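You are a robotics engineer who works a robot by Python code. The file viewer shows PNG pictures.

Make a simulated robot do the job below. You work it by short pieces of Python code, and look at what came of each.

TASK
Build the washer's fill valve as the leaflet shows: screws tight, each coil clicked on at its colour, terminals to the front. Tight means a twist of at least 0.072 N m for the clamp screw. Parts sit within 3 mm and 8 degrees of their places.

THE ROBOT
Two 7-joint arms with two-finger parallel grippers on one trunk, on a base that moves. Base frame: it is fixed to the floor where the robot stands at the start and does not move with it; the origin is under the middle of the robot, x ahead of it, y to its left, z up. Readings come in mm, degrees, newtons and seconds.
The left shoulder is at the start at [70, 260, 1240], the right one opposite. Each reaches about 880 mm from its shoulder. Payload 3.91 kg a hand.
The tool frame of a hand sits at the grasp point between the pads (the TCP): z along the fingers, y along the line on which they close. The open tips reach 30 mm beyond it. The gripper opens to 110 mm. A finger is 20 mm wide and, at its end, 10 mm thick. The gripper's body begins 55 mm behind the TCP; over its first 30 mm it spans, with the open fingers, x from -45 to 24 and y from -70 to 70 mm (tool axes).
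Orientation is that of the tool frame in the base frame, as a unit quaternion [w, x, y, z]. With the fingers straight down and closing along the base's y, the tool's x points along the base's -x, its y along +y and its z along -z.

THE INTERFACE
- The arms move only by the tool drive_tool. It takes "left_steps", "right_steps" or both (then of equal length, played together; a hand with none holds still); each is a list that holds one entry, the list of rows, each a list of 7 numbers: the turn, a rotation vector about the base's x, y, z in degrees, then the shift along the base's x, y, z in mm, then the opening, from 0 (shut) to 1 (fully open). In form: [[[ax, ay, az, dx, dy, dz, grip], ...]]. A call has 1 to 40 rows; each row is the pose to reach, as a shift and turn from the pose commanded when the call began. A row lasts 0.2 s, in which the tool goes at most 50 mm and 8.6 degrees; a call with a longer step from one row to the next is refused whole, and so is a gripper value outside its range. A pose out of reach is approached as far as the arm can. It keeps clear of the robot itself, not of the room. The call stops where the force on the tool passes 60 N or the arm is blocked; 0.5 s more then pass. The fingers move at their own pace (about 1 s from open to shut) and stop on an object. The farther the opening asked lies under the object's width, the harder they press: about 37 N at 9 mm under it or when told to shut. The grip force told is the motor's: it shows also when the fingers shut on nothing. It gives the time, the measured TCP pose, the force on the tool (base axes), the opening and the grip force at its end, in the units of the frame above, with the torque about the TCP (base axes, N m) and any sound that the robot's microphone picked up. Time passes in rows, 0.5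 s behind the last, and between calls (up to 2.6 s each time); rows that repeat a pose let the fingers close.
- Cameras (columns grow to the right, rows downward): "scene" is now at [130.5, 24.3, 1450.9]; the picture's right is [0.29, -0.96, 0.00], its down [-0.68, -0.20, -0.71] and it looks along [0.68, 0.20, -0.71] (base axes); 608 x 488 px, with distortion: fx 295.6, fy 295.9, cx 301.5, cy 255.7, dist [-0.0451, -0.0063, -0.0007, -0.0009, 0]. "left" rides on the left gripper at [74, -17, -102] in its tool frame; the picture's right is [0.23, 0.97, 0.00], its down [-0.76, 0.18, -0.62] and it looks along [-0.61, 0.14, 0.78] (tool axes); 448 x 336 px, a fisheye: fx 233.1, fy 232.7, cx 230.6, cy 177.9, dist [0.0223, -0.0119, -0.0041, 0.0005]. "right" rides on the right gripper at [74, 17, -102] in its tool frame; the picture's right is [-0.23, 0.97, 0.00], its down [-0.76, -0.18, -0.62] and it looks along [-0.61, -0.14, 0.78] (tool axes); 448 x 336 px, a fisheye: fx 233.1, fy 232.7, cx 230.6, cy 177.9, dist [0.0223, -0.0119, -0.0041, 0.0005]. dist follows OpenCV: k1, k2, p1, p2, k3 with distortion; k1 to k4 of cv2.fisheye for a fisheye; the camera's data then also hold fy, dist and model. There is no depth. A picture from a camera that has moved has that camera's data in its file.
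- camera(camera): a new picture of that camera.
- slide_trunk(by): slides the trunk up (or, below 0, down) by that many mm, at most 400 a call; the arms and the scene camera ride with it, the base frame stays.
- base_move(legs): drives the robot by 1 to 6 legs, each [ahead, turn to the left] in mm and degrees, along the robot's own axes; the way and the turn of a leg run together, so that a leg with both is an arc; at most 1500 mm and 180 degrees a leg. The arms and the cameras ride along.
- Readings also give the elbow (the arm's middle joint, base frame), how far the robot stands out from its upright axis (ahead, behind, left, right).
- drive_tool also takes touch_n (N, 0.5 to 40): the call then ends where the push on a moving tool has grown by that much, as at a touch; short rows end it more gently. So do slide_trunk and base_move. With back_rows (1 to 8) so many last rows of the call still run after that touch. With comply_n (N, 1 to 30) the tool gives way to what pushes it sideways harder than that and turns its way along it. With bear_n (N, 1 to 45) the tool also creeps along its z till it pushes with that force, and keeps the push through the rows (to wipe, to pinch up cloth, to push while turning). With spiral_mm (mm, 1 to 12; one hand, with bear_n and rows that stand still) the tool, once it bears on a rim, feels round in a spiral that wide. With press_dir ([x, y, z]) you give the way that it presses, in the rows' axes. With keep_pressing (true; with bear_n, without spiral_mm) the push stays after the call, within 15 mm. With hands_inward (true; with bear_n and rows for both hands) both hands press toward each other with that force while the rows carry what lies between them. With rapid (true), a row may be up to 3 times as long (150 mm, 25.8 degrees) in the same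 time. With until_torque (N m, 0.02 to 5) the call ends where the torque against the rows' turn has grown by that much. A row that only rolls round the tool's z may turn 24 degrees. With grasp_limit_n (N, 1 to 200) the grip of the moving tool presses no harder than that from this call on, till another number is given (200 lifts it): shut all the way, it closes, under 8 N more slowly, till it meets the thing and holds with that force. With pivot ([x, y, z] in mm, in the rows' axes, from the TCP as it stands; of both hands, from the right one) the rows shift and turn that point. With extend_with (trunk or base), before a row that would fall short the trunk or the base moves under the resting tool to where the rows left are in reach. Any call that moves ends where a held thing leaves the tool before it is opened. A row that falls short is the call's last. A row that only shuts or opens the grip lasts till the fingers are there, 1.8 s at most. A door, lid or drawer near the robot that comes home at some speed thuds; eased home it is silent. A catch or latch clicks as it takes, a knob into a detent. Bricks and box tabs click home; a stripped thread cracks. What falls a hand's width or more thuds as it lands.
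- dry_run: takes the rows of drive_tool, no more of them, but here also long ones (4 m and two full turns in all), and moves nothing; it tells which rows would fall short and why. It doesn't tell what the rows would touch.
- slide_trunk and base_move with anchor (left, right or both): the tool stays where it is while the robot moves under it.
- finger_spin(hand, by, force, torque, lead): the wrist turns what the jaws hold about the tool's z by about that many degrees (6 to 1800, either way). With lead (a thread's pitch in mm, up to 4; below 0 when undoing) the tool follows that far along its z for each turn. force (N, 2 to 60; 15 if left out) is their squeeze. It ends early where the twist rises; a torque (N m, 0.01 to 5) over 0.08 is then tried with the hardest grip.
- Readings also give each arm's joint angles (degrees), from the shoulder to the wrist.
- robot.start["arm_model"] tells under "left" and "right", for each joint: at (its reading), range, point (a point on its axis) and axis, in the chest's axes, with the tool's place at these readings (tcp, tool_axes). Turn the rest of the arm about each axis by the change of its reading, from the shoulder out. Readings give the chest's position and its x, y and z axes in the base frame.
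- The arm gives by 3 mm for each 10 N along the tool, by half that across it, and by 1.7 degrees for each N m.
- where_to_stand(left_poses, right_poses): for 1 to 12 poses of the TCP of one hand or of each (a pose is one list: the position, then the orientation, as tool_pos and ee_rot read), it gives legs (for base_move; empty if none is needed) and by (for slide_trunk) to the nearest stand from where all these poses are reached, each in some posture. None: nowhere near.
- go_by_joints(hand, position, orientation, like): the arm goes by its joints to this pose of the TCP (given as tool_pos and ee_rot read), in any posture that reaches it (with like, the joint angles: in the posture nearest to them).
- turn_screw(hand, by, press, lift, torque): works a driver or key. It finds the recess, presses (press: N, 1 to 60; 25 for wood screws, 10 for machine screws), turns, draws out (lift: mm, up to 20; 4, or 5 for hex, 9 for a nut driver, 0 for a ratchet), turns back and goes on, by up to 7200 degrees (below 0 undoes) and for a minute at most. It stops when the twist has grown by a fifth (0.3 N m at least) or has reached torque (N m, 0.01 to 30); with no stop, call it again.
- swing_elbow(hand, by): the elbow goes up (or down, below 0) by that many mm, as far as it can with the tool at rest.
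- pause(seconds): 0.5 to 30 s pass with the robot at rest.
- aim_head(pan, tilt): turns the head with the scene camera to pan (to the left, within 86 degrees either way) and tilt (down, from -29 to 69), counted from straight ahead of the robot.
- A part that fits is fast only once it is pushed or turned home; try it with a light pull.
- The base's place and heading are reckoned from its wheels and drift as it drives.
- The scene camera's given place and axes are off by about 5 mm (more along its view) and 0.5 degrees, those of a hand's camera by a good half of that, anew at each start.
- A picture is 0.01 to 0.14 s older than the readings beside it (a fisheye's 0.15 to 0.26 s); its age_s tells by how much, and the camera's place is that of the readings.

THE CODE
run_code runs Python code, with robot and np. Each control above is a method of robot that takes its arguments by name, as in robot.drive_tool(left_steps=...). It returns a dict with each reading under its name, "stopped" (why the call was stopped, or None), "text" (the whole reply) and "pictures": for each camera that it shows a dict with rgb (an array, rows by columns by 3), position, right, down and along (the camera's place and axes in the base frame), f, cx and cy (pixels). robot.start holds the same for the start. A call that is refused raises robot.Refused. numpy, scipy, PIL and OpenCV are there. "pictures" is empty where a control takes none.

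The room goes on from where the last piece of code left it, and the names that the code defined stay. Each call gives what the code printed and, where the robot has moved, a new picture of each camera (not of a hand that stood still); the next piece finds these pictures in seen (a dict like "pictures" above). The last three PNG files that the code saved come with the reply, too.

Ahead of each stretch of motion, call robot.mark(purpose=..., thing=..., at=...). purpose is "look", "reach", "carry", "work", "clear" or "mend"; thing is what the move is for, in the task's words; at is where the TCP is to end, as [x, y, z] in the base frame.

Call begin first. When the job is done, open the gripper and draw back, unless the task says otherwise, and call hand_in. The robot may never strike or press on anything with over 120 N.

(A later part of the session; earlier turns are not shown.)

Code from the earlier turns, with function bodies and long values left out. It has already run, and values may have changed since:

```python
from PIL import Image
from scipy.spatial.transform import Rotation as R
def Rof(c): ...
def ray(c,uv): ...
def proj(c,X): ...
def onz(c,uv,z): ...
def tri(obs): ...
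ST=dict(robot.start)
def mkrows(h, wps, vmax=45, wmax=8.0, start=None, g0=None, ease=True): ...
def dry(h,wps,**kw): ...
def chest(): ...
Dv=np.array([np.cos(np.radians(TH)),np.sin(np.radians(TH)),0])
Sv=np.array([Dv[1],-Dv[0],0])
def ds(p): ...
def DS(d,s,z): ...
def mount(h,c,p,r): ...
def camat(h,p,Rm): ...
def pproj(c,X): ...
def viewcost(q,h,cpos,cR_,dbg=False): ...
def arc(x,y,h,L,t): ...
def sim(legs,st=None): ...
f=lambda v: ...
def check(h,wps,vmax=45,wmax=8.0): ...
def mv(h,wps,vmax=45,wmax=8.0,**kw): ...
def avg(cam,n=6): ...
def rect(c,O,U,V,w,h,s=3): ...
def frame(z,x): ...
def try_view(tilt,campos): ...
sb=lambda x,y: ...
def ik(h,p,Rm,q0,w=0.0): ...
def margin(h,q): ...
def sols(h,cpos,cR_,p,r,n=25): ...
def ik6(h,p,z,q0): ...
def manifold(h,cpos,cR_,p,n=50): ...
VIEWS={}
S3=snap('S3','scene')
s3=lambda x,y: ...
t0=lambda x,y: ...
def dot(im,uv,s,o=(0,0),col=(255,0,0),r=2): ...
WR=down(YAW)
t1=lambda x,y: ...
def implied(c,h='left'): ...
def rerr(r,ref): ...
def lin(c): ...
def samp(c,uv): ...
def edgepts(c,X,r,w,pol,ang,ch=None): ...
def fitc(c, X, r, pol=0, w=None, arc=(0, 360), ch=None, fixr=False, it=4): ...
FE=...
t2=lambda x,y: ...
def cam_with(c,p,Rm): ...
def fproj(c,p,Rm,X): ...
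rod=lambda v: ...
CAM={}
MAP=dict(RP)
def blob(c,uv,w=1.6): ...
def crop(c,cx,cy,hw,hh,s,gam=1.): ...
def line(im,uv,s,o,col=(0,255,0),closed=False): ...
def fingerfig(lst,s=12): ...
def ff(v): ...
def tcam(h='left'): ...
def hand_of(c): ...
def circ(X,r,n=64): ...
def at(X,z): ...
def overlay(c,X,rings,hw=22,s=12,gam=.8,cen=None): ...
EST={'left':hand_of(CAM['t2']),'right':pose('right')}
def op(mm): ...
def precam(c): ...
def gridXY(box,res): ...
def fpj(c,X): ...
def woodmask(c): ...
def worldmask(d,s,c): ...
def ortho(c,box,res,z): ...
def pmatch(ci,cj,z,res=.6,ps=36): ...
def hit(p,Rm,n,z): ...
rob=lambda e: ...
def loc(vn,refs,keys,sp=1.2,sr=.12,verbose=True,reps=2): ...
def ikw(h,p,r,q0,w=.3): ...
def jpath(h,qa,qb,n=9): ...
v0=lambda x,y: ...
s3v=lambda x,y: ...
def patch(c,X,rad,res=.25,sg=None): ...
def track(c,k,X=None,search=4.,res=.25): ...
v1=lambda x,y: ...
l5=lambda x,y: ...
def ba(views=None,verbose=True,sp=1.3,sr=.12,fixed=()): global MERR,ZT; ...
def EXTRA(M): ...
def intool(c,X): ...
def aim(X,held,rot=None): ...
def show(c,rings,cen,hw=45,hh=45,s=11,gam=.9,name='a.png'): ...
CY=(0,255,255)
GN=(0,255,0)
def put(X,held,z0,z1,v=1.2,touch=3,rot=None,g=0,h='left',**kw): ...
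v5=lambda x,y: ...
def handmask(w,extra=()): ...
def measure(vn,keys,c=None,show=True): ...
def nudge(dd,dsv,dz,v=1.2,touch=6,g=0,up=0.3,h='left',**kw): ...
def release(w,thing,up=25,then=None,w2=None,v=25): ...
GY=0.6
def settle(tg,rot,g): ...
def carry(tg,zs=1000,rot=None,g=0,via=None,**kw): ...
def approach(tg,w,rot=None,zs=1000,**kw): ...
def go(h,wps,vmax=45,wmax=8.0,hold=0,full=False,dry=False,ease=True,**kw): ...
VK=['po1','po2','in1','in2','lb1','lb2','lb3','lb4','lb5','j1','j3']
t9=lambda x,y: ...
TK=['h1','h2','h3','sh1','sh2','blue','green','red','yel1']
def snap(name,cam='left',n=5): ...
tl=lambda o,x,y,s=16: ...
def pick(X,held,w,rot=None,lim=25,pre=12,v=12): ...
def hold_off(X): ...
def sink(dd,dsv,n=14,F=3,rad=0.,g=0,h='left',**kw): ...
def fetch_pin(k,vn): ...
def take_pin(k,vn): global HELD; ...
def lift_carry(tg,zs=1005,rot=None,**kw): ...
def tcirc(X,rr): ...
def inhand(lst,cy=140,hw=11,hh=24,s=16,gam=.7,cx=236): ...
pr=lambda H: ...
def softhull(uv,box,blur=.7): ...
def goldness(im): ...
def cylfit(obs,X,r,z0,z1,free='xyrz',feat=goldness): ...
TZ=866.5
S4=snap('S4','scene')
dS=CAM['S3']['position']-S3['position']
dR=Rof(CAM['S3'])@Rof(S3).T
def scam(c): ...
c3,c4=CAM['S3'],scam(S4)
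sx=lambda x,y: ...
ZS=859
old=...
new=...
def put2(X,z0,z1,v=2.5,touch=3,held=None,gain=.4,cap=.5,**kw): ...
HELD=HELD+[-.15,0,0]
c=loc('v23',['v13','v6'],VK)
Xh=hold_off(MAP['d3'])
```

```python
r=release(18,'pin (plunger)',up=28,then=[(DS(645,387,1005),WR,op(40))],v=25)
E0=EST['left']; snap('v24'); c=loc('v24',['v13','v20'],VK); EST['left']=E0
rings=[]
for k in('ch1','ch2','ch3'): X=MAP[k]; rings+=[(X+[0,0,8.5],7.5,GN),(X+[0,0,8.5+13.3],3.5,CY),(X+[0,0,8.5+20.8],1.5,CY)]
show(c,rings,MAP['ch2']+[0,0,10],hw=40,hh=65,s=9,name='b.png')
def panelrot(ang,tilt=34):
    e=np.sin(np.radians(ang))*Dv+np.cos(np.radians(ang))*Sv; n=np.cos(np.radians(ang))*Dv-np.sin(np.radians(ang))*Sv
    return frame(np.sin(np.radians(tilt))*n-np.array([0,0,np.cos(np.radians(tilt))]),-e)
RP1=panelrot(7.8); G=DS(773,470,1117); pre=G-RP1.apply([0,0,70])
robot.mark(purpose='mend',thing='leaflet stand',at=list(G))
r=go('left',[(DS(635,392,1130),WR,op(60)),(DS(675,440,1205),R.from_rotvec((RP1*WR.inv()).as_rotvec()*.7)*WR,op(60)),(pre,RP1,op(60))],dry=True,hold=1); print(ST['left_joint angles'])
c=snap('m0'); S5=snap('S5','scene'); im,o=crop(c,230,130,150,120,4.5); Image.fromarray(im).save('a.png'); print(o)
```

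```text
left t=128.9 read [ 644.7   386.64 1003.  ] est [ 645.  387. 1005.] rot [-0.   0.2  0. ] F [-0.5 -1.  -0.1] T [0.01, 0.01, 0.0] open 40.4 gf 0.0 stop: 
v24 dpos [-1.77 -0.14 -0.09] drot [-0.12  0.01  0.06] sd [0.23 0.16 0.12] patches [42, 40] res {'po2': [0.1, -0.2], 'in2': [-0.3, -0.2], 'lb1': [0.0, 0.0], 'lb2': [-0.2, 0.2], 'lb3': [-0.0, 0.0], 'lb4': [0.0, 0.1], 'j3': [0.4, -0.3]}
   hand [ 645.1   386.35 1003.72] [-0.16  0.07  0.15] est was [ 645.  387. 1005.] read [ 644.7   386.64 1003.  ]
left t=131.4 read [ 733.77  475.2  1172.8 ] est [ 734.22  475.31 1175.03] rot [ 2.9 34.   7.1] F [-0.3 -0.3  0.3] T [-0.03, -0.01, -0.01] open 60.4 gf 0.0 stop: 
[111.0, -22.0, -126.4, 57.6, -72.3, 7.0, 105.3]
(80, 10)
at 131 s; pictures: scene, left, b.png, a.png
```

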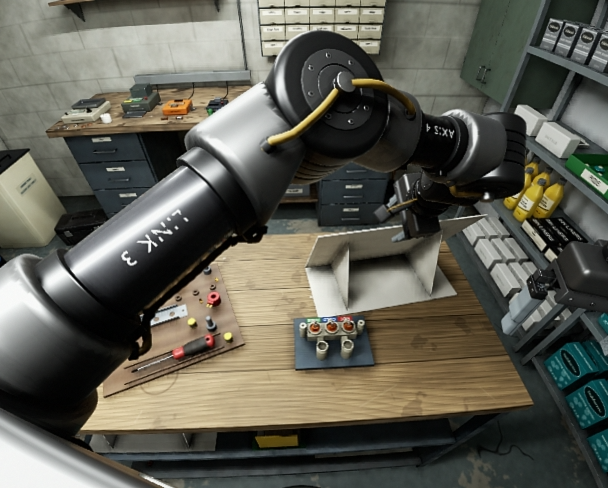

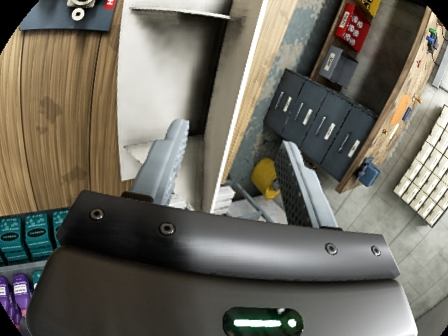

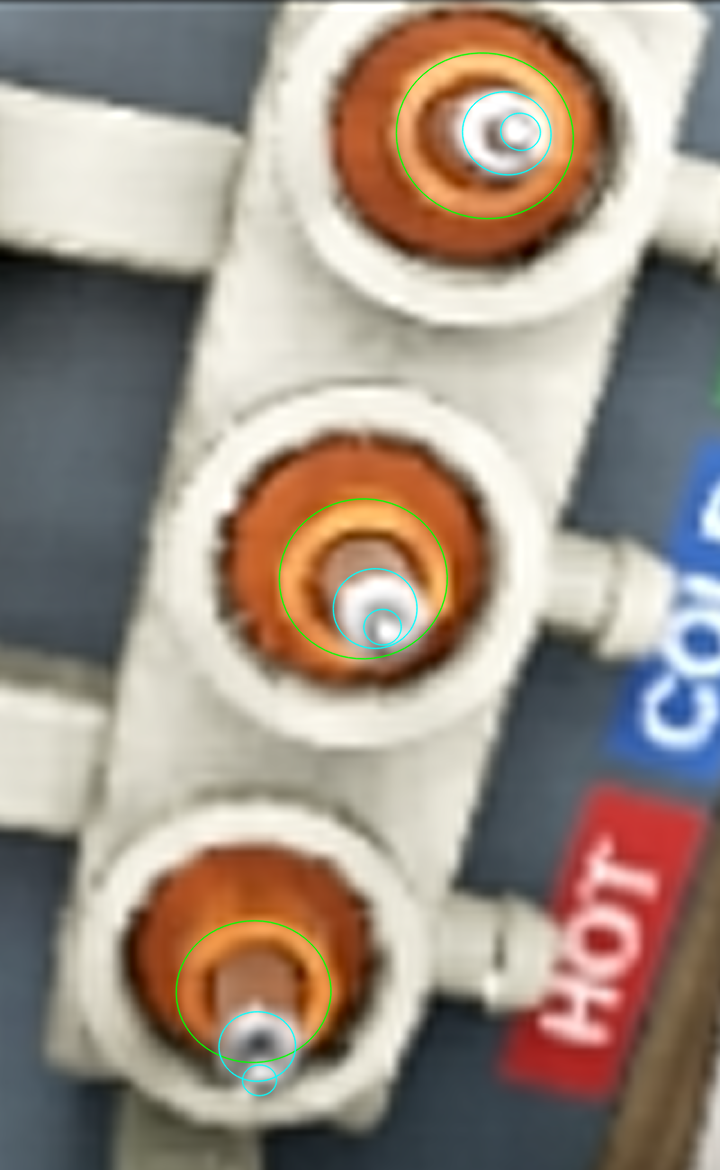

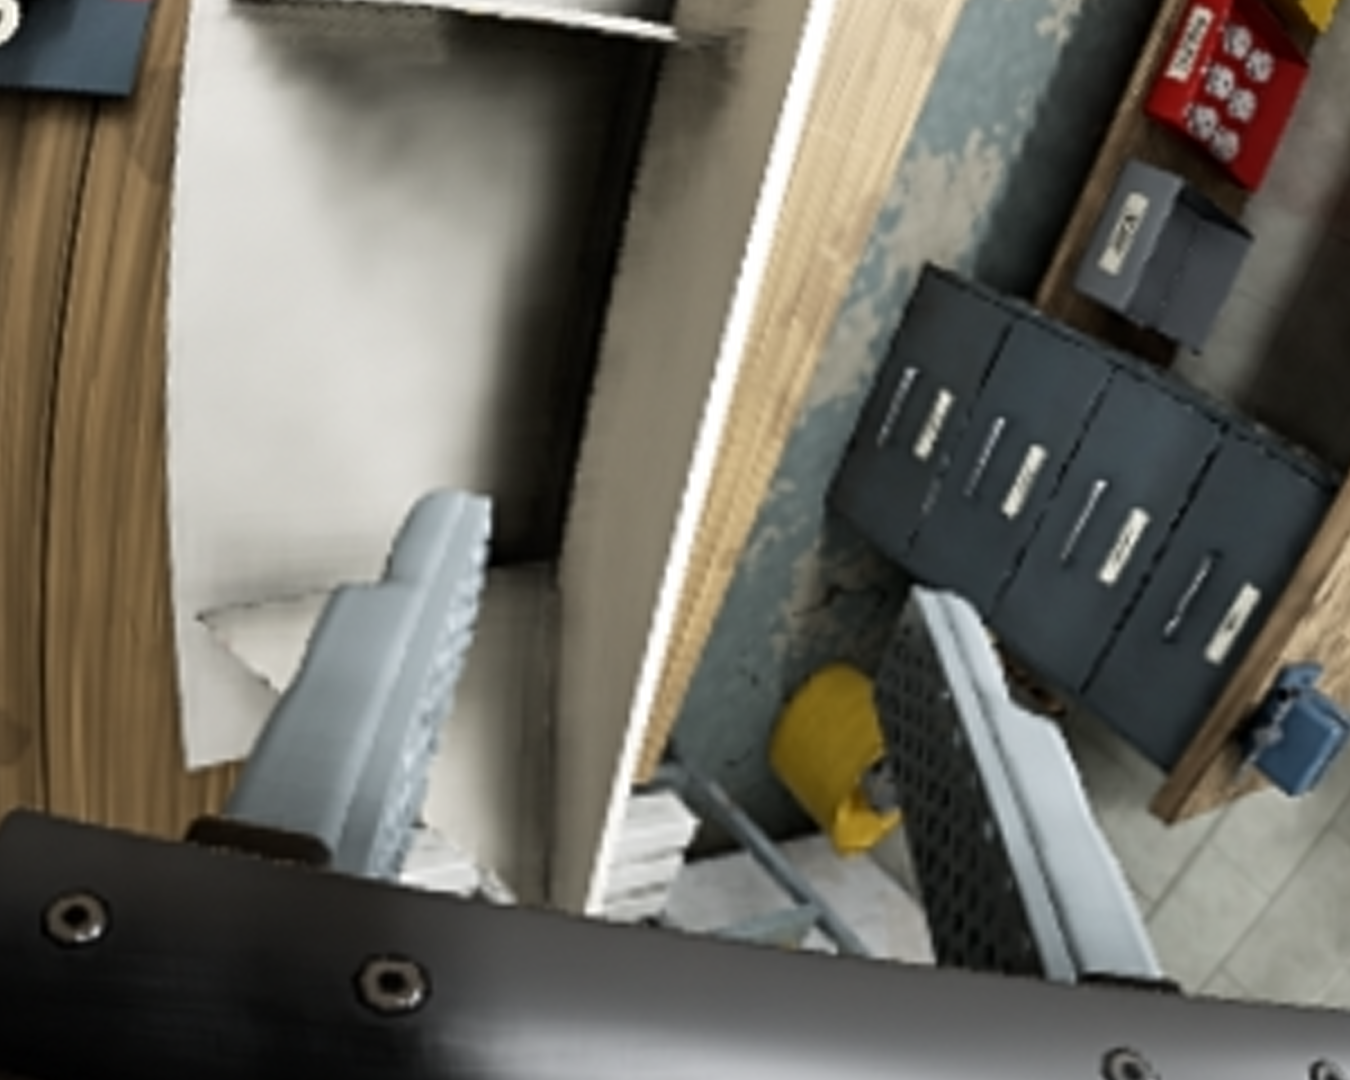

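```python
m0=lambda x,y:(80+x/4.5-.5,10+y/4.5-.5); cm=precam(VIEWS['m0']); c5=scam(S5)
def plane(c,uvs):
    d=ray(c,np.array(uvs)); n=np.linalg.svd(d)[2][-1]; return n,n@c['position']
n1,k1=plane(cm,[m0(820,5),m0(760,200),m0(708,400),m0(660,620),m0(597,905)])
n2,k2=plane(c5,[sx(320,930),sx(1338,793)])
e=np.cross(n1,n2); e/=np.linalg.norm(e); e*=np.sign(e@Sv)
Gt=np.linalg.solve(np.array([n1,n2,Sv]),[k1,k2,470]); print('edge dir',ds(e).round(3).tolist(),'point',ds(Gt))
b1,b2=onz(cm,m0(660,60),860),onz(cm,m0(556,560),860); v=ds(b2-b1); ang=np.degrees(np.arctan2(v[0],v[1])); print(ds(b1),ds(b2),ang)
eh=(b2-b1)/np.linalg.norm(b2-b1); w=(b1-Gt); w-=eh*(w@eh); tilt=np.degrees(np.arctan2(np.linalg.norm(w[:2]),-w[2])); print('tilt',tilt,np.linalg.norm(w))
print('base near edge',ds(onz(cm,m0(188,5),859)),ds(onz(cm,m0(188,768),859)))
```

```text
edge dir [0.136, 0.991, 0.012] point [ 769.32  470.   1121.41]
[906.74 384.82 860.  ] [939.17 625.52 860.  ] 7.675087083607809
tilt 29.444946657688448 300.17985924897374
base near edge [718.1  408.12 859.  ] [764.82 734.76 859.  ]
at 131 s; pictures: none, as the robot has not moved
```

```python
RP1=panelrot(7.7,29.7); G=Gt+RP1.apply([0,0,0])-RP1.apply([0,GY,0])
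cen0=DS(830,515,0); cen1=DS(831,417,0); dR_=R.from_euler('z',-6.7,degrees=True); G2=cen1+dR_.apply(G-cen0); RP2=dR_*RP1
t=robot.dry_run(left_steps=[mkrows('left',[(G-RP1.apply([0,0,45]),RP1,.3),(G,RP1,.3),(G2,RP2,0)],start=EST['left'])])['text']; print(t,ds(G2))
assert 'every row' in t
r=go('left',[(G-RP1.apply([0,0,45]),RP1,op(45)),(G-RP1.apply([0,0,10]),RP1,op(30)),(G,RP1,op(24)),(G,RP1,0)],vmax=20,grasp_limit_n=200,ease=False)
```

```text
every row is in reach [ 775.46  365.24 1121.11]
left t=133.3 read [ 768.1   469.74 1119.8 ] est [ 768.8   470.07 1121.11] rot [ 2.2 29.9  7.6] F [0.3 0.3 0. ] T [-0.05, 0.0, 0.12] open 2.7 gf 36.9 stop:
at 133 s; pictures: scene, left
```

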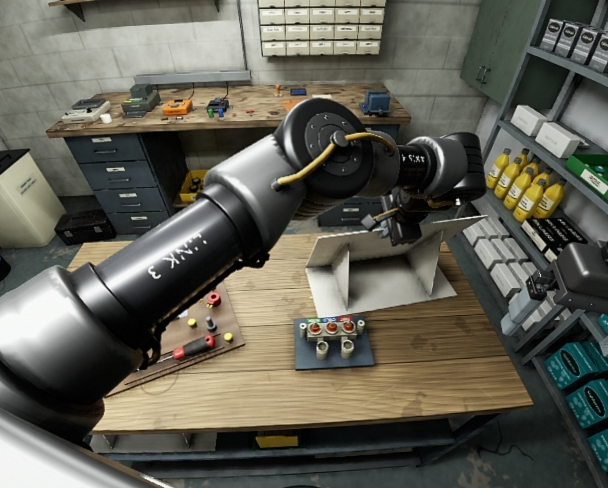

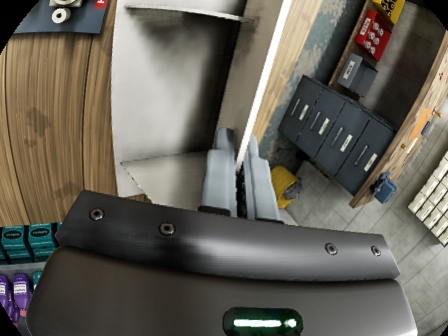

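```python
robot.mark(purpose='mend',thing='leaflet stand',at=list(G2))
r=go('left',[(G+(G2-G)*.1+Dv*2+[0,0,.7],R.from_euler('z',-1,degrees=True)*RP1,0),(G2+[0,0,.3],RP2,0)],vmax=5,touch_n=15)
S6=snap('S6','scene'); a,o=crop(S3,385,268,120,62,6); b,o=crop(S6,385,268,120,62,6); Image.fromarray(np.vstack([a,b])).save('a.png'); print(S6['position'])
```

```text
left t=138.4 read [ 775.47  366.52 1120.5 ] est [ 775.46  365.24 1121.41] rot [ 0.3 29.8  0.6] F [-0.7  0.8 -0.1] T [-0.05, -0.14, -0.13] open 2.7 gf 36.7 stop: 
[ 336.5 -135.8 1559.3]
at 138 s; pictures: scene, left, a.png
```

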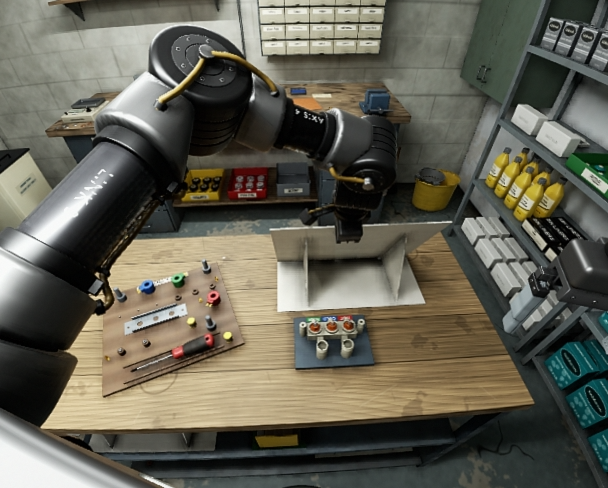

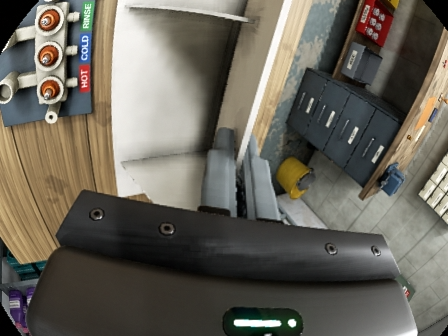

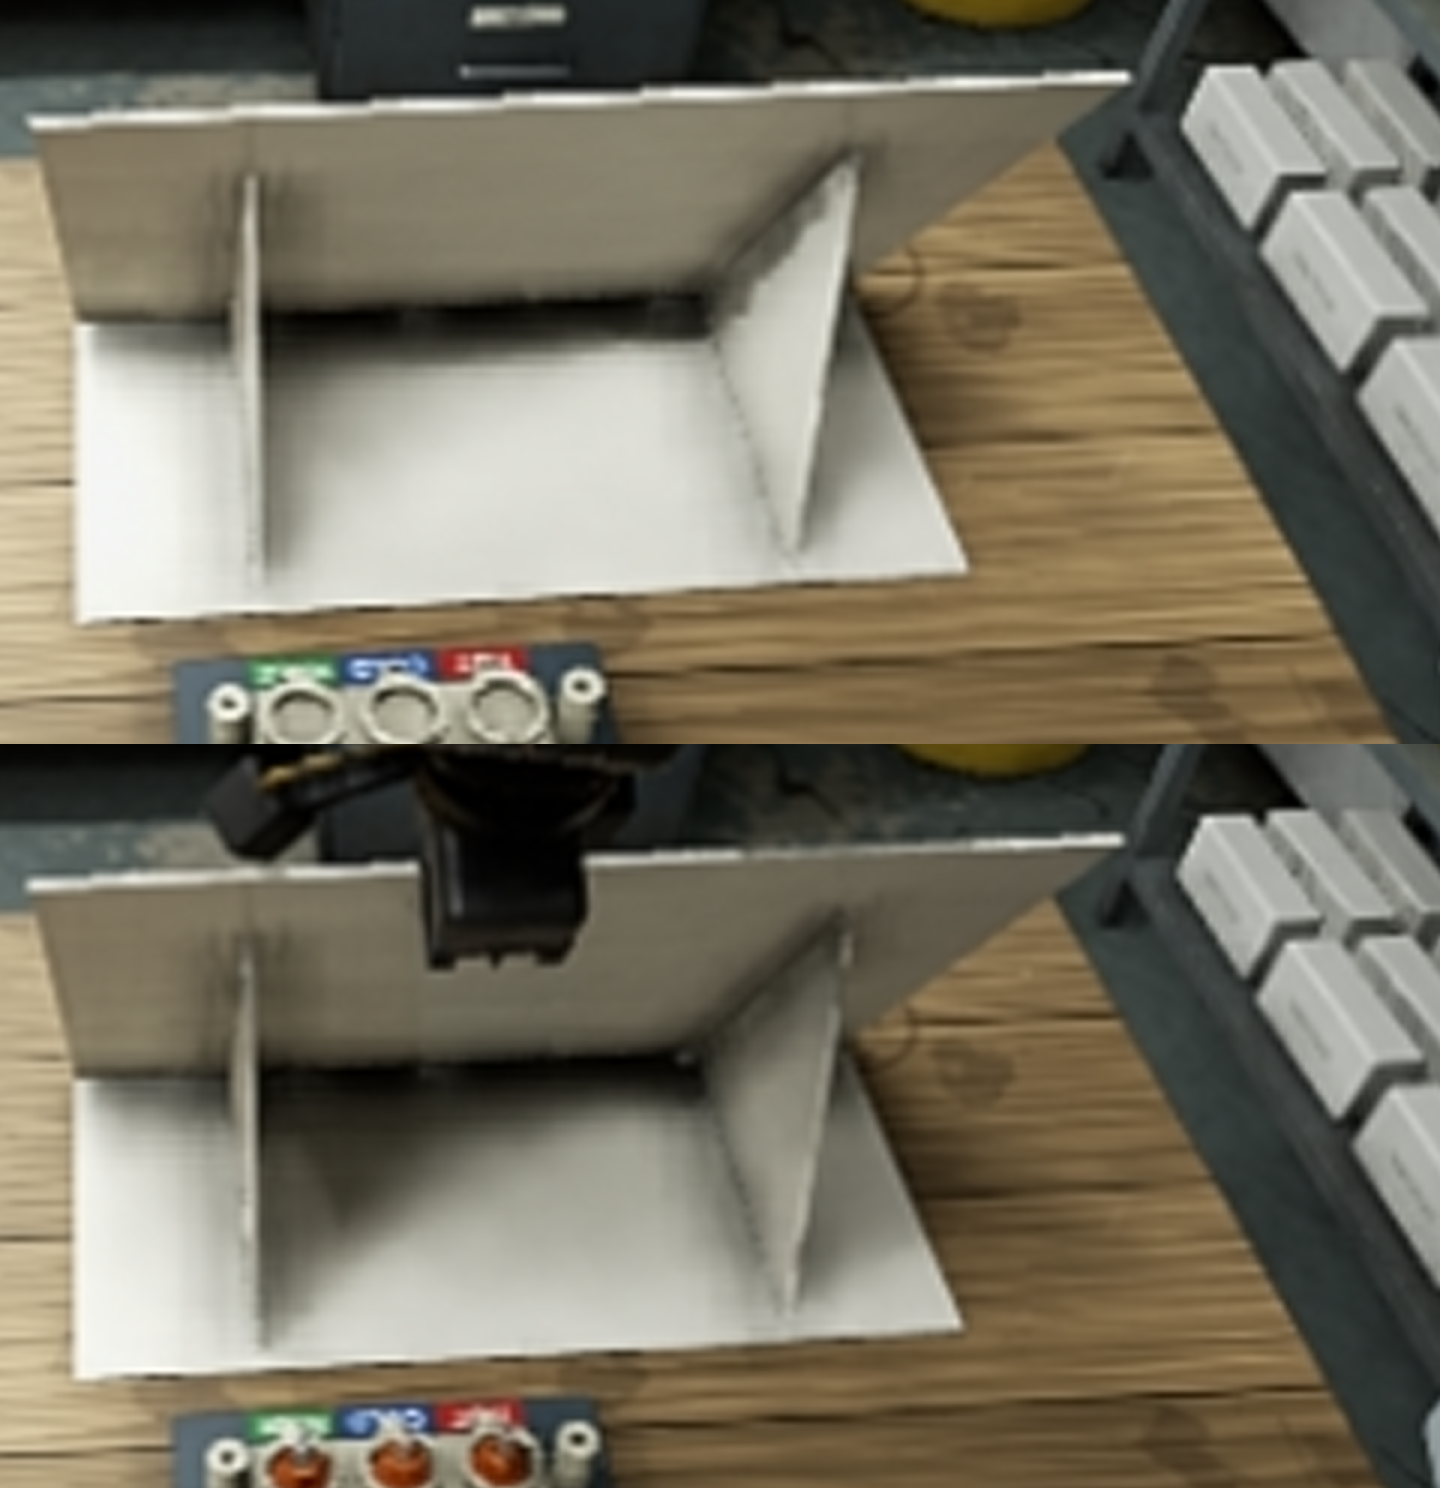

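```python
STAND=np.array([DS(777+7*u+ (147*v),205+428*u,1121-261*v) for u in np.linspace(0,1,30) for v in np.linspace(0,1,16)]+[DS(d,s,z) for s in(290,545) for t in np.linspace(0,1,12) for d,z in[(745+60*t,860+210*t)]])
def standgap(h,rows):
    p0,r0=EST[h]; best=1e9; prev=np.zeros(6)
    for row in rows:
        for t in(.5,1):
            x=prev+(np.array(row[:6])-prev)*t; p=p0+x[3:]; rr=R.from_rotvec(np.radians(x[:3]))*r0
            sph=[([0,0,15],15+row[6]*55+10),([0,0,-30],row[6]*55+28),([-10,45,-80],45),([-10,-45,-80],45),([0,0,-130],72),([0,0,-190],75),([80,-17 if h=='left' else 17,-108],32)]
            for c_,rad in sph: best=min(best,np.linalg.norm(STAND-(p+rr.apply(c_)),axis=1).min()-rad)
        prev=np.array(row[:6])
    return best
_go=go
def go(h,wps,vmax=45,wmax=8.0,near=False,**kw):
    g=standgap(h,mkrows(h,wps,vmax,wmax,start=EST[h]))
    if g<25 and not near: raise RuntimeError('stand too near: %.0f'%g)
    return _go(h,wps,vmax,wmax,**kw)
def vias(p,tg,zs,rot,g):
    a,b=ds(p),ds(tg); out=[]
    if (a[1]-130)*(b[1]-130)<0:
        d=a[0]+(b[0]-a[0])*(130-a[1])/(b[1]-a[1])
        if d>662:
            out=[(DS(690,85,zs),rot,g),(DS(660,175,zs),rot,g)]
            if a[1]>130: out=out[::-1]
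    return out
def path(p,tg,zs,rot,g):
    v=vias(p,tg,zs,rot,g); q=v[-1][0] if v else p; u=(tg-q)*[1,1,0]; u/=np.linalg.norm(u)
    return v+[(at(tg,zs)-u*30,rot,g),(at(tg,(max(zs-15,tg[2]+16)+tg[2]+16)/2)-u*5,rot,g)]+([(tg+[0,0,16],rot,g)] if zs-tg[2]>60 else [])+settle(tg,rot,g)
def approach(tg,w,rot=None,zs=1000,pre=(),**kw):
    rot=rot or WR; p=pre[-1][0] if pre else EST['left'][0]
    return go('left',list(pre)+path(p,tg,zs,rot,op(w)),dry=True,ease=False,**kw)
def lift_carry(tg,zs=1005,rot=None,**kw):
    p=EST['left'][0]; rot=rot or WR; r0=EST['left'][1]; v=vias(p,tg,zs,rot,0); u=((v[0][0] if v else tg)-p)*[1,1,0]; u/=np.linalg.norm(u)
    wps=[(p+[0,0,3],r0,None),(p+[0,0,13],r0,None),(at(p,min(zs,p[2]+50)),r0,None),(at(p,zs)+u*35,R.from_rotvec((rot*r0.inv()).as_rotvec()*.1)*r0,None)]+path(p,tg,zs,rot,0)
    return go('left',wps,dry=True,ease=False,**kw)
p,r_=EST['left']; robot.mark(purpose='clear',thing='leaflet stand',at=list(p-r_.apply([0,0,75])))
r=go('left',[(p,r_,op(30)),(p-r_.apply([0,0,40]),r_,op(30)),(p-r_.apply([0,0,85]),r_,op(30))],vmax=25,near=True,ease=False)
SH=13.5; X=at(MAP['spr2'],TZ+SH); HS=np.array([0,GY,26.])   # spring top in the tool: tips 7 mm below it
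robot.mark(purpose='reach',thing='spring',at=list(aim(X,HS)))
r=approach(aim(X+[0,0,32],HS),20,pre=[(DS(660,290,1190),R.from_rotvec((r_*WR.inv()).as_rotvec()*.3)*WR,op(25)),(DS(645,150,1100),WR,op(20))],zs=1040,near=True)
snap('t16'); c=loc('t16',['t9','t12','t14'],TK)
X,rr,e=cylfit([c],X,4.1,TZ,TZ+SH,'xy'); print(ds(X),ds(MAP['spr2']),e)
show(c,[(X,3.6,CY),(at(X,TZ),3.6,CY)],X,hw=45,hh=40,s=12,gam=.8);
```

```text
left t=140.4 read [ 733.32  363.13 1193.6 ] est [ 733.35  365.97 1195.24] rot [ 0.6 29.9  0.5] F [-0.4 -0.4 -0.5] T [0.04, 0.02, 0.04] open 29.6 gf 0.0 stop: 
left t=144.7 read [768.16 -10.9  934.9 ] est [768.92 -10.94 938.  ] rot [ 0.3  0.2 -0.2] F [ 0.5 -0.8 -0.2] T [-0.01, 0.0, 0.02] open 19.7 gf 0.1 stop: 
t16 dpos [-1.03  0.15 -0.96] drot [-0.02 -0.09 -0.07] sd [0.07 0.08 0.04] patches [62, 51, 47] res {'sh2': [-0.0, 0.0], 'green': [-0.1, -0.1], 'yel1': [0.6, -0.2]}
   hand [768.71 -11.89 936.42] [ 0.27  0.11 -0.04] est was [768.92 -10.94 938.  ] read [768.16 -10.9  934.9 ]
[769.02 -11.26 880.  ] [769.52 -10.94 878.78] 0.09629031958411306
at 145 s; pictures: scene, left, a.png
```

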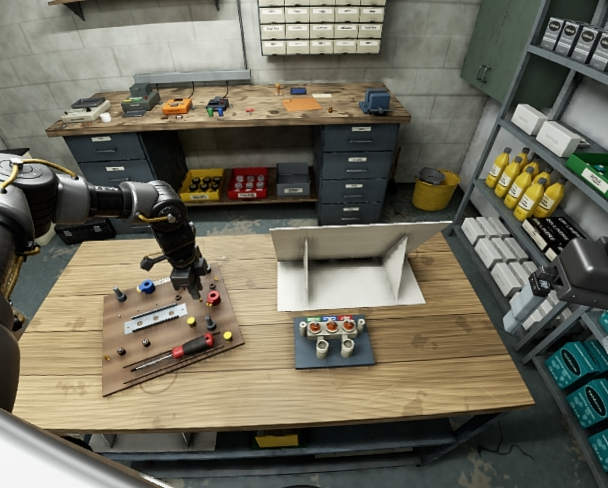

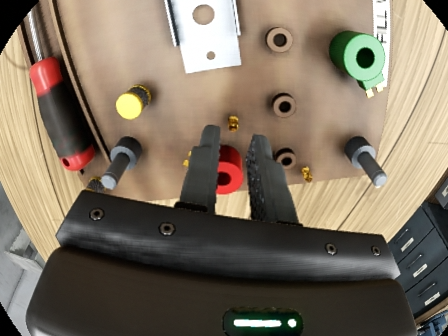

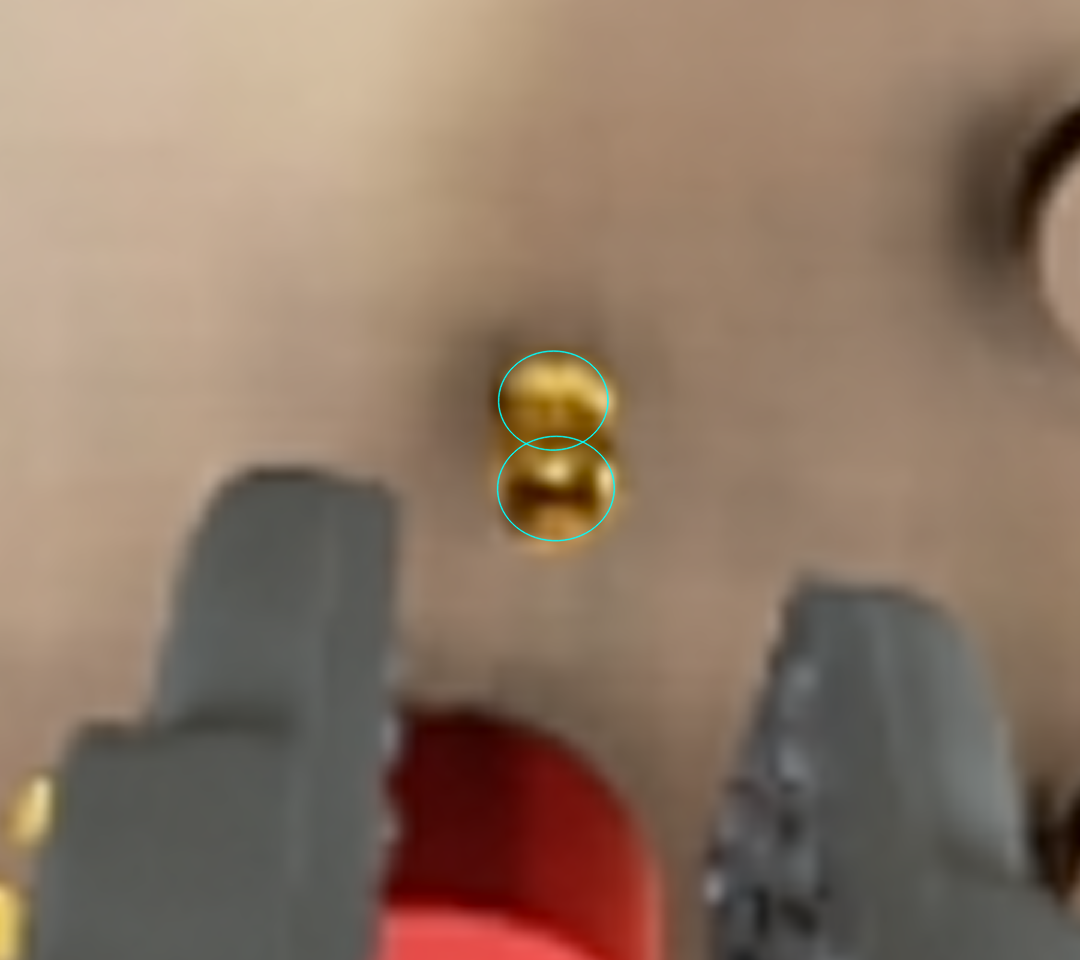

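```python
X=DS(769.1,-11.15,TZ+SH); HS=np.array([0,GY,25.])
pick(X,HS,16,lim=15,pre=14,v=9)
snap('t17'); c=loc('t17',['t9','t16'],TK); b=intool(c,X); print('before grip',b); HELD=np.array([b[0],.55,b[2]+SH]); assert 5<ST['left_opening']<8.5
# where the pins' shoulders are
for i in(1,2,3):
    k='p%d'%i; X=MAP['ch%d'%i]+[0,0,22.2]; ob=[]
    for vn in{1:['v17','v18','v19','v20','v21','v24'],2:['v20','v21','v22','v23','v24'],3:['v24']}[i]:
        try:
            Y,rr,e,n=fitc(CAM[vn],X,3.6,-1,w=1.3,arc=(150,390),fixr=True,ch=[0,.3,.7]); ob.append((CAM[vn],proj(CAM[vn],Y))); print(k,vn,ds(Y-MAP['ch%d'%i]),round(e,2),n)
        except Exception as ex: pass
    if len(ob)>1: print('  tri',ds(tri(ob)[0]-MAP['ch%d'%i]))
```

```text
left t=147.0 read [768.08 -11.48 903.9 ] est [768.5  -11.15 905.  ] rot [-0.2  0.1 -0.2] F [-0.2 -0.7  0.1] T [-0.02, 0.04, 0.04] open 6.6 gf 23.2 stop: 
t17 dpos [-0.86  0.7  -0.31] drot [ 0.06  0.15 -0.13] sd [0.09 0.09 0.07] patches [21, 26] res {'sh2': [-0.1, 0.0], 'green': [-0.1, 0.0], 'yel1': [0.8, -0.3]}
   hand [768.48 -11.16 904.3 ] [-0.23  0.06 -0.01] est was [768.5  -11.15 905.  ] read [768.08 -11.48 903.9 ]
before grip [ 0.09  0.6  24.3 ]
p1 v17 [-0.46  0.13 22.2 ] 0.16 60
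p1 v18 [-0.35  0.01 22.2 ] 0.14 60
p1 v19 [-0.49  0.16 22.2 ] 0.11 56
p1 v20 [-0.41  0.02 22.2 ] 0.24 59
p1 v21 [-0.3   0.17 22.2 ] 0.16 60
p1 v24 [-0.34  0.07 22.2 ] 0.16 60
  tri [-0.39  0.09 22.2 ]
p2 v20 [ 0.85  0.46 22.2 ] 0.17 60
p2 v21 [ 0.8   0.42 22.2 ] 0.18 60
p2 v22 [ 0.89  0.62 22.2 ] 0.16 60
p2 v23 [ 0.86  0.56 22.2 ] 0.23 60
p2 v24 [ 0.77  0.38 22.2 ] 0.17 60
  tri [ 0.78  0.39 22.58]
p3 v24 [ 0.22 -0.44 22.2 ] 0.19 60
at 147 s; pictures: scene, left
```

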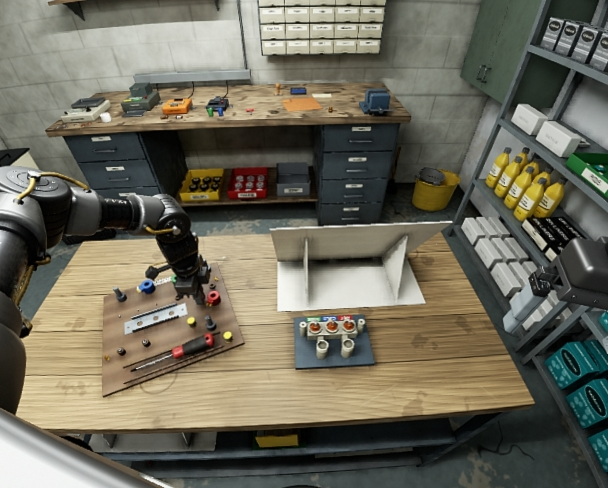

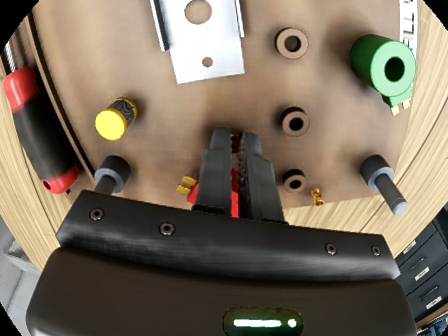

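```python
MAP['p1']=MAP['ch1']+DS(-.39,.09,22.3); MAP['p2']=MAP['ch2']+DS(.8,.4,22.3); MAP['p3']=MAP['ch3']+DS(.22,-.44,22.3)
for k in('p1','p2','p3'): FE[k]=(3.6,-1,dict(w=1.3,arc=(150,390),fixr=True,ch=[0,.3,.7]))
sr=lambda H:[(H,3.5),(H-[0,0,SH],3.5)]
def over_pin(k,vn,refs,prev,bias=0):
    X=MAP[k]; robot.mark(purpose='carry',thing='spring',at=list(aim(X,HELD)))
    lift_carry(aim(X+[0,0,14]+bias*Sv,HELD),zs=1005)
    snap(vn); c=loc(vn,refs,VK); Xh=hold_off(X)
    a=show(c,[(X,3.5,GN),(X+[0,0,7.5],1.5,GN),(Xh,3.5,CY),(Xh+[0,0,SH],3.5,CY)],X+[0,0,12],hw=22,hh=28,s=16,gam=.8,name='b.png')
    inhand([(prev,sr(HELD)),(vn,sr(HELD))],gam=.6)
over_pin('p1','v25',['v0','v14'],'t17')
```

```text
left t=151.0 read [648.44 303.54 977.  ] est [648.   303.59 977.89] rot [-0.  -0.3 -0.1] F [-0.3  0.1 -0.2] T [0.01, -0.02, 0.01] open 6.6 gf 22.5 stop: 
v25 dpos [-1.07  0.03  0.67] drot [-0.01  0.03  0.02] sd [0.16 0.14 0.05] patches [44, 44] res {'po1': [-0.0, 0.0], 'in1': [0.0, 0.0], 'in2': [0.0, 0.1], 'lb1': [-0.1, -0.0], 'lb2': [0.2, -0.2], 'lb3': [-0.1, 0.0], 'j1': [-0.1, 0.1]}
   hand [647.82 303.71 979.72] [-0.09 -0.21  0.08] est was [648.   303.59 977.89] read [648.44 303.54 977.  ]
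offset [-0.31  0.17 15.83]
at 151 s; pictures: scene, left, b.png, a.png
```

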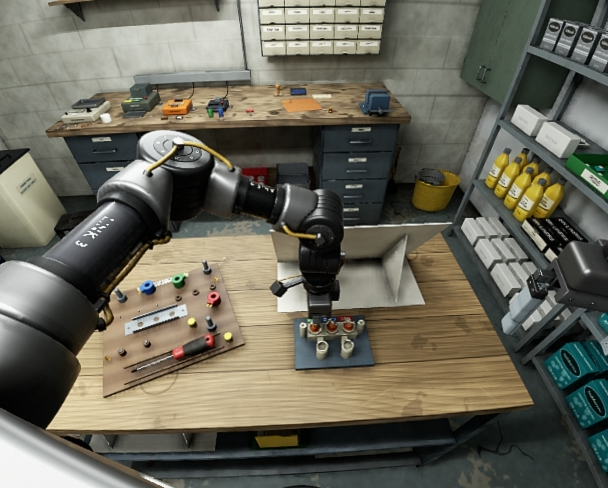

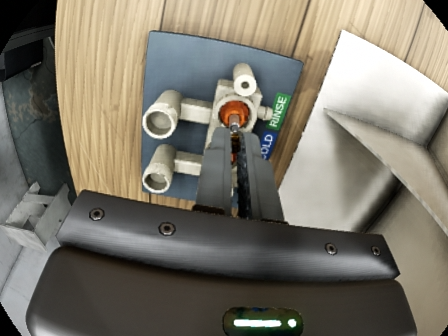

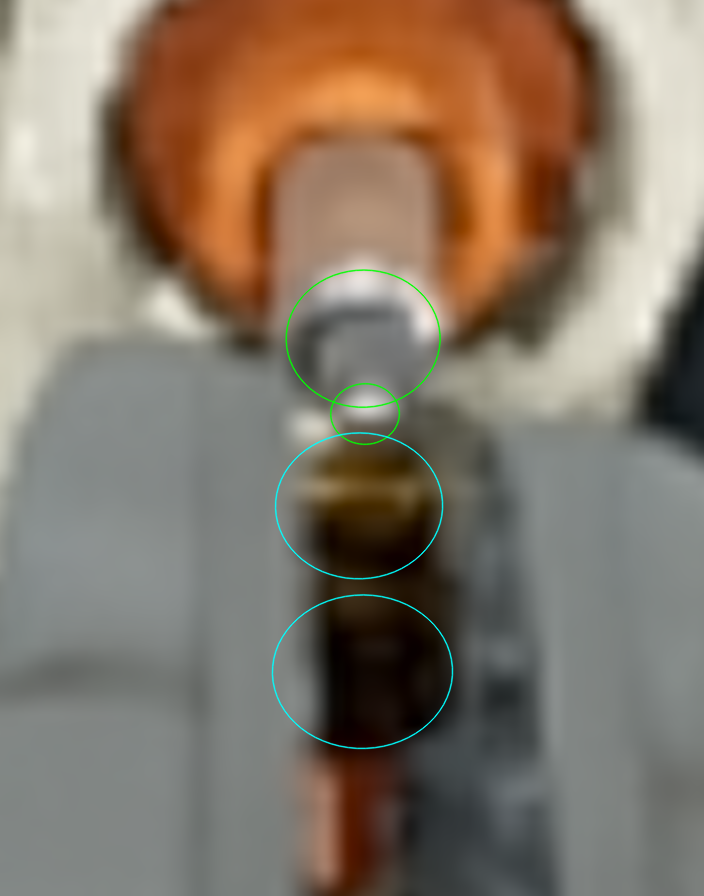

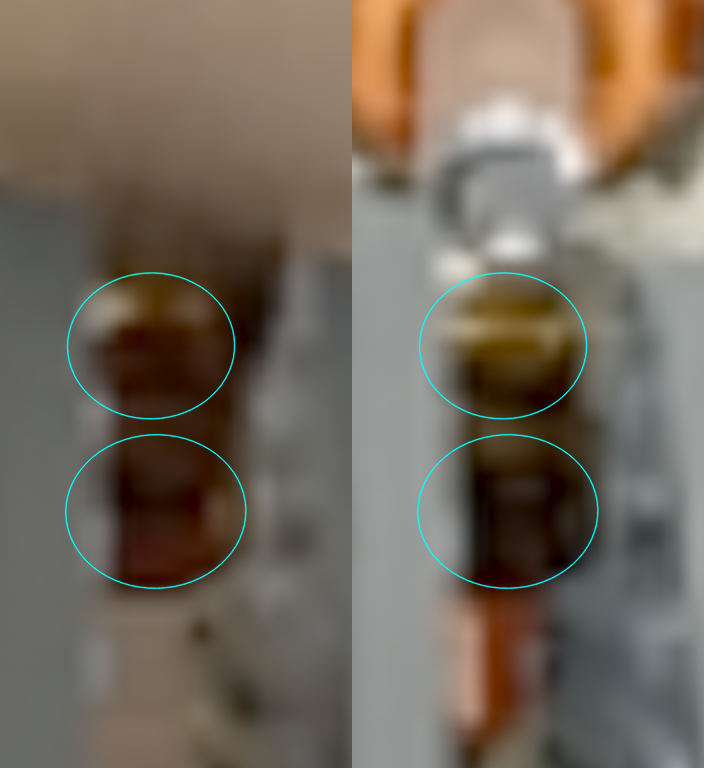

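```python
def put3(X,z0,z1,v=2.,touch=2,held=None,bd=-.4,gs=.7,**kw):
    held=HELD if held is None else held; p,r_=EST['left']; off=ds(p+r_.apply(held)-X)
    keep=bd*Dv+np.sign(off[1])*min((1-gs)*abs(off[1]),.45)*Sv; print('correct by',(ds(keep)-off)[:2])
    return go('left',[(aim(X+keep+[0,0,z0],held,r_),r_,0),(aim(X+keep+[0,0,z1],held,r_),r_,0)],vmax=v,touch_n=touch,**kw)
HELD=HELD+[-.3,0,0]
r=put3(MAP['p1'],12,-2.5)
def after(vn,refs,X,rings,**kw):
    snap(vn); c=loc(vn,refs,VK); Xh=hold_off(X); show(c,rings(Xh),X+[0,0,6],**{**dict(hw=26,hh=30,s=16,gam=.8),**kw}); return Xh
X=MAP['p1']; after('v26',['v14','v25'],X,lambda Xh:[(X,3.5,GN),(Xh,3.5,CY),(Xh+[0,0,SH],3.5,CY)]);
```

```text
correct by [-0.09 -0.33]
left t=153.3 read [648.  302.8 964.3] est [648.  302.8 964.3] rot [-0.  -0.3 -0.1] F [0.5 0.6 0.2] T [0.02, 0.01, -0.02] open 6.6 gf 22.4 stop: stopped in row 9 (left hand): the force on the tool changed by as much as w
v26 dpos [ 0.69 -0.48  0.43] drot [-0.04  0.07  0.06] sd [0.15 0.13 0.05] patches [41, 41] res {'po1': [0.0, 0.1], 'in1': [-0.2, -0.1], 'lb1': [0.1, -0.0], 'lb2': [0.1, -0.1], 'j1': [-0.3, 0.2]}
   hand [648.12 303.73 965.56] [-0.07 -0.19  0.05] est was [648.  302.8 964.3] read [648.  302.8 964.3]
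offset [-0.01  0.48  1.67]
at 153 s; pictures: scene, left, a.png
```

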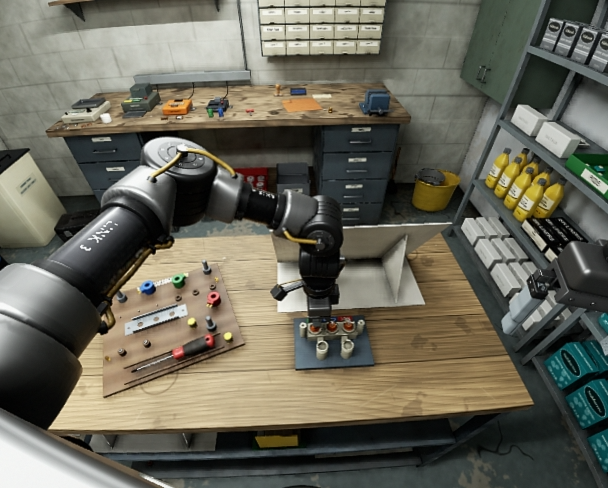

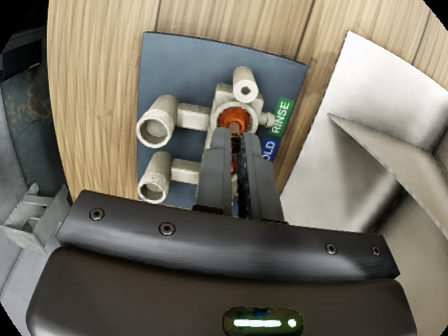

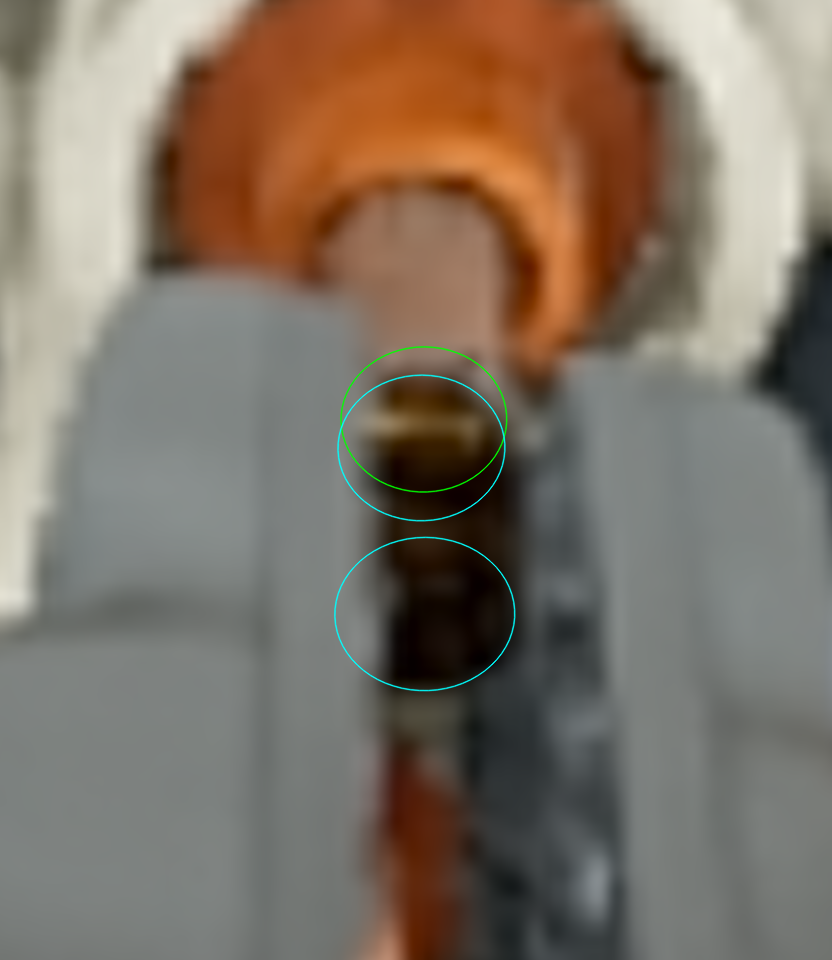

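```python
def look_valve(vn,refs,rings,name='b.png',cen=None,**kw):
    E0=EST['left']; snap(vn); c=loc(vn,refs,VK,verbose=False); EST['left']=E0
    return show(c,rings,(MAP['ch2']+[0,0,20]) if cen is None else cen,**{**dict(hw=36,hh=70,s=9),**kw},name=name)
def spr_rings(ks): return sum([[(MAP[k],3.5,GN),(MAP[k]+[0,0,SH],3.5,CY)] for k in ks],[])
r=release(16,'spring',up=18,then=[(DS(649,325,1005),WR,op(40))],v=20)
look_valve('v27',['v10','v17'],spr_rings(['p1']))
X=at(MAP['spr3'],TZ+SH); HS=np.array([0,GY,27.])
robot.mark(purpose='reach',thing='spring',at=list(aim(X,HS)))
r=approach(aim(X+[0,0,30],HS),13.5,zs=1005)
snap('t18'); c=loc('t18',['t9','t14','t16'],TK)
X,rr,e=cylfit([c],X,4.1,TZ,TZ+SH,'xy'); print(ds(X),ds(MAP['spr3']),e,'t16',ds(cylfit([CAM['t16']],X,4.1,TZ,TZ+SH,'xy')[0]))
show(c,[(X,3.6,CY),(at(X,TZ),3.6,CY),(DS(821.9,12.4,873.5),8.5,GN)],X,hw=45,hh=40,s=12,gam=.8);
```

```text
left t=155.1 read [ 649.99  324.82 1004.4 ] est [ 649.  325. 1005.] rot [ 0.6 -0.1  0. ] F [ 0.6 -0.1  0.3] T [0.02, 0.0, 0.0] open 39.8 gf 0.0 stop: 
left t=158.9 read [844.94  22.16 935.1 ] est [845.12  22.31 937.  ] rot [ 0.3  0.1 -0.1] F [ 0.1  0.3 -0.4] T [0.0, -0.01, 0.04] open 13.7 gf 0.0 stop: 
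t18 dpos [-1.4  -0.23  0.53] drot [-0.11  0.02 -0.06] sd [0.08 0.11 0.09] patches [46, 50, 35] res {'red': [0.1, -0.1], 'yel1': [0.5, 0.3]}
   hand [845.52  21.8  936.78] [ 0.22  0.12 -0.03] est was [845.12  22.31 937.  ] read [844.94  22.16 935.1 ]
[845.98  21.23 880.  ] [845.72  22.31 878.78] 0.10297232838904864 t16 [845.5   21.72 880.  ]
at 159 s; pictures: scene, left, b.png, a.png
```

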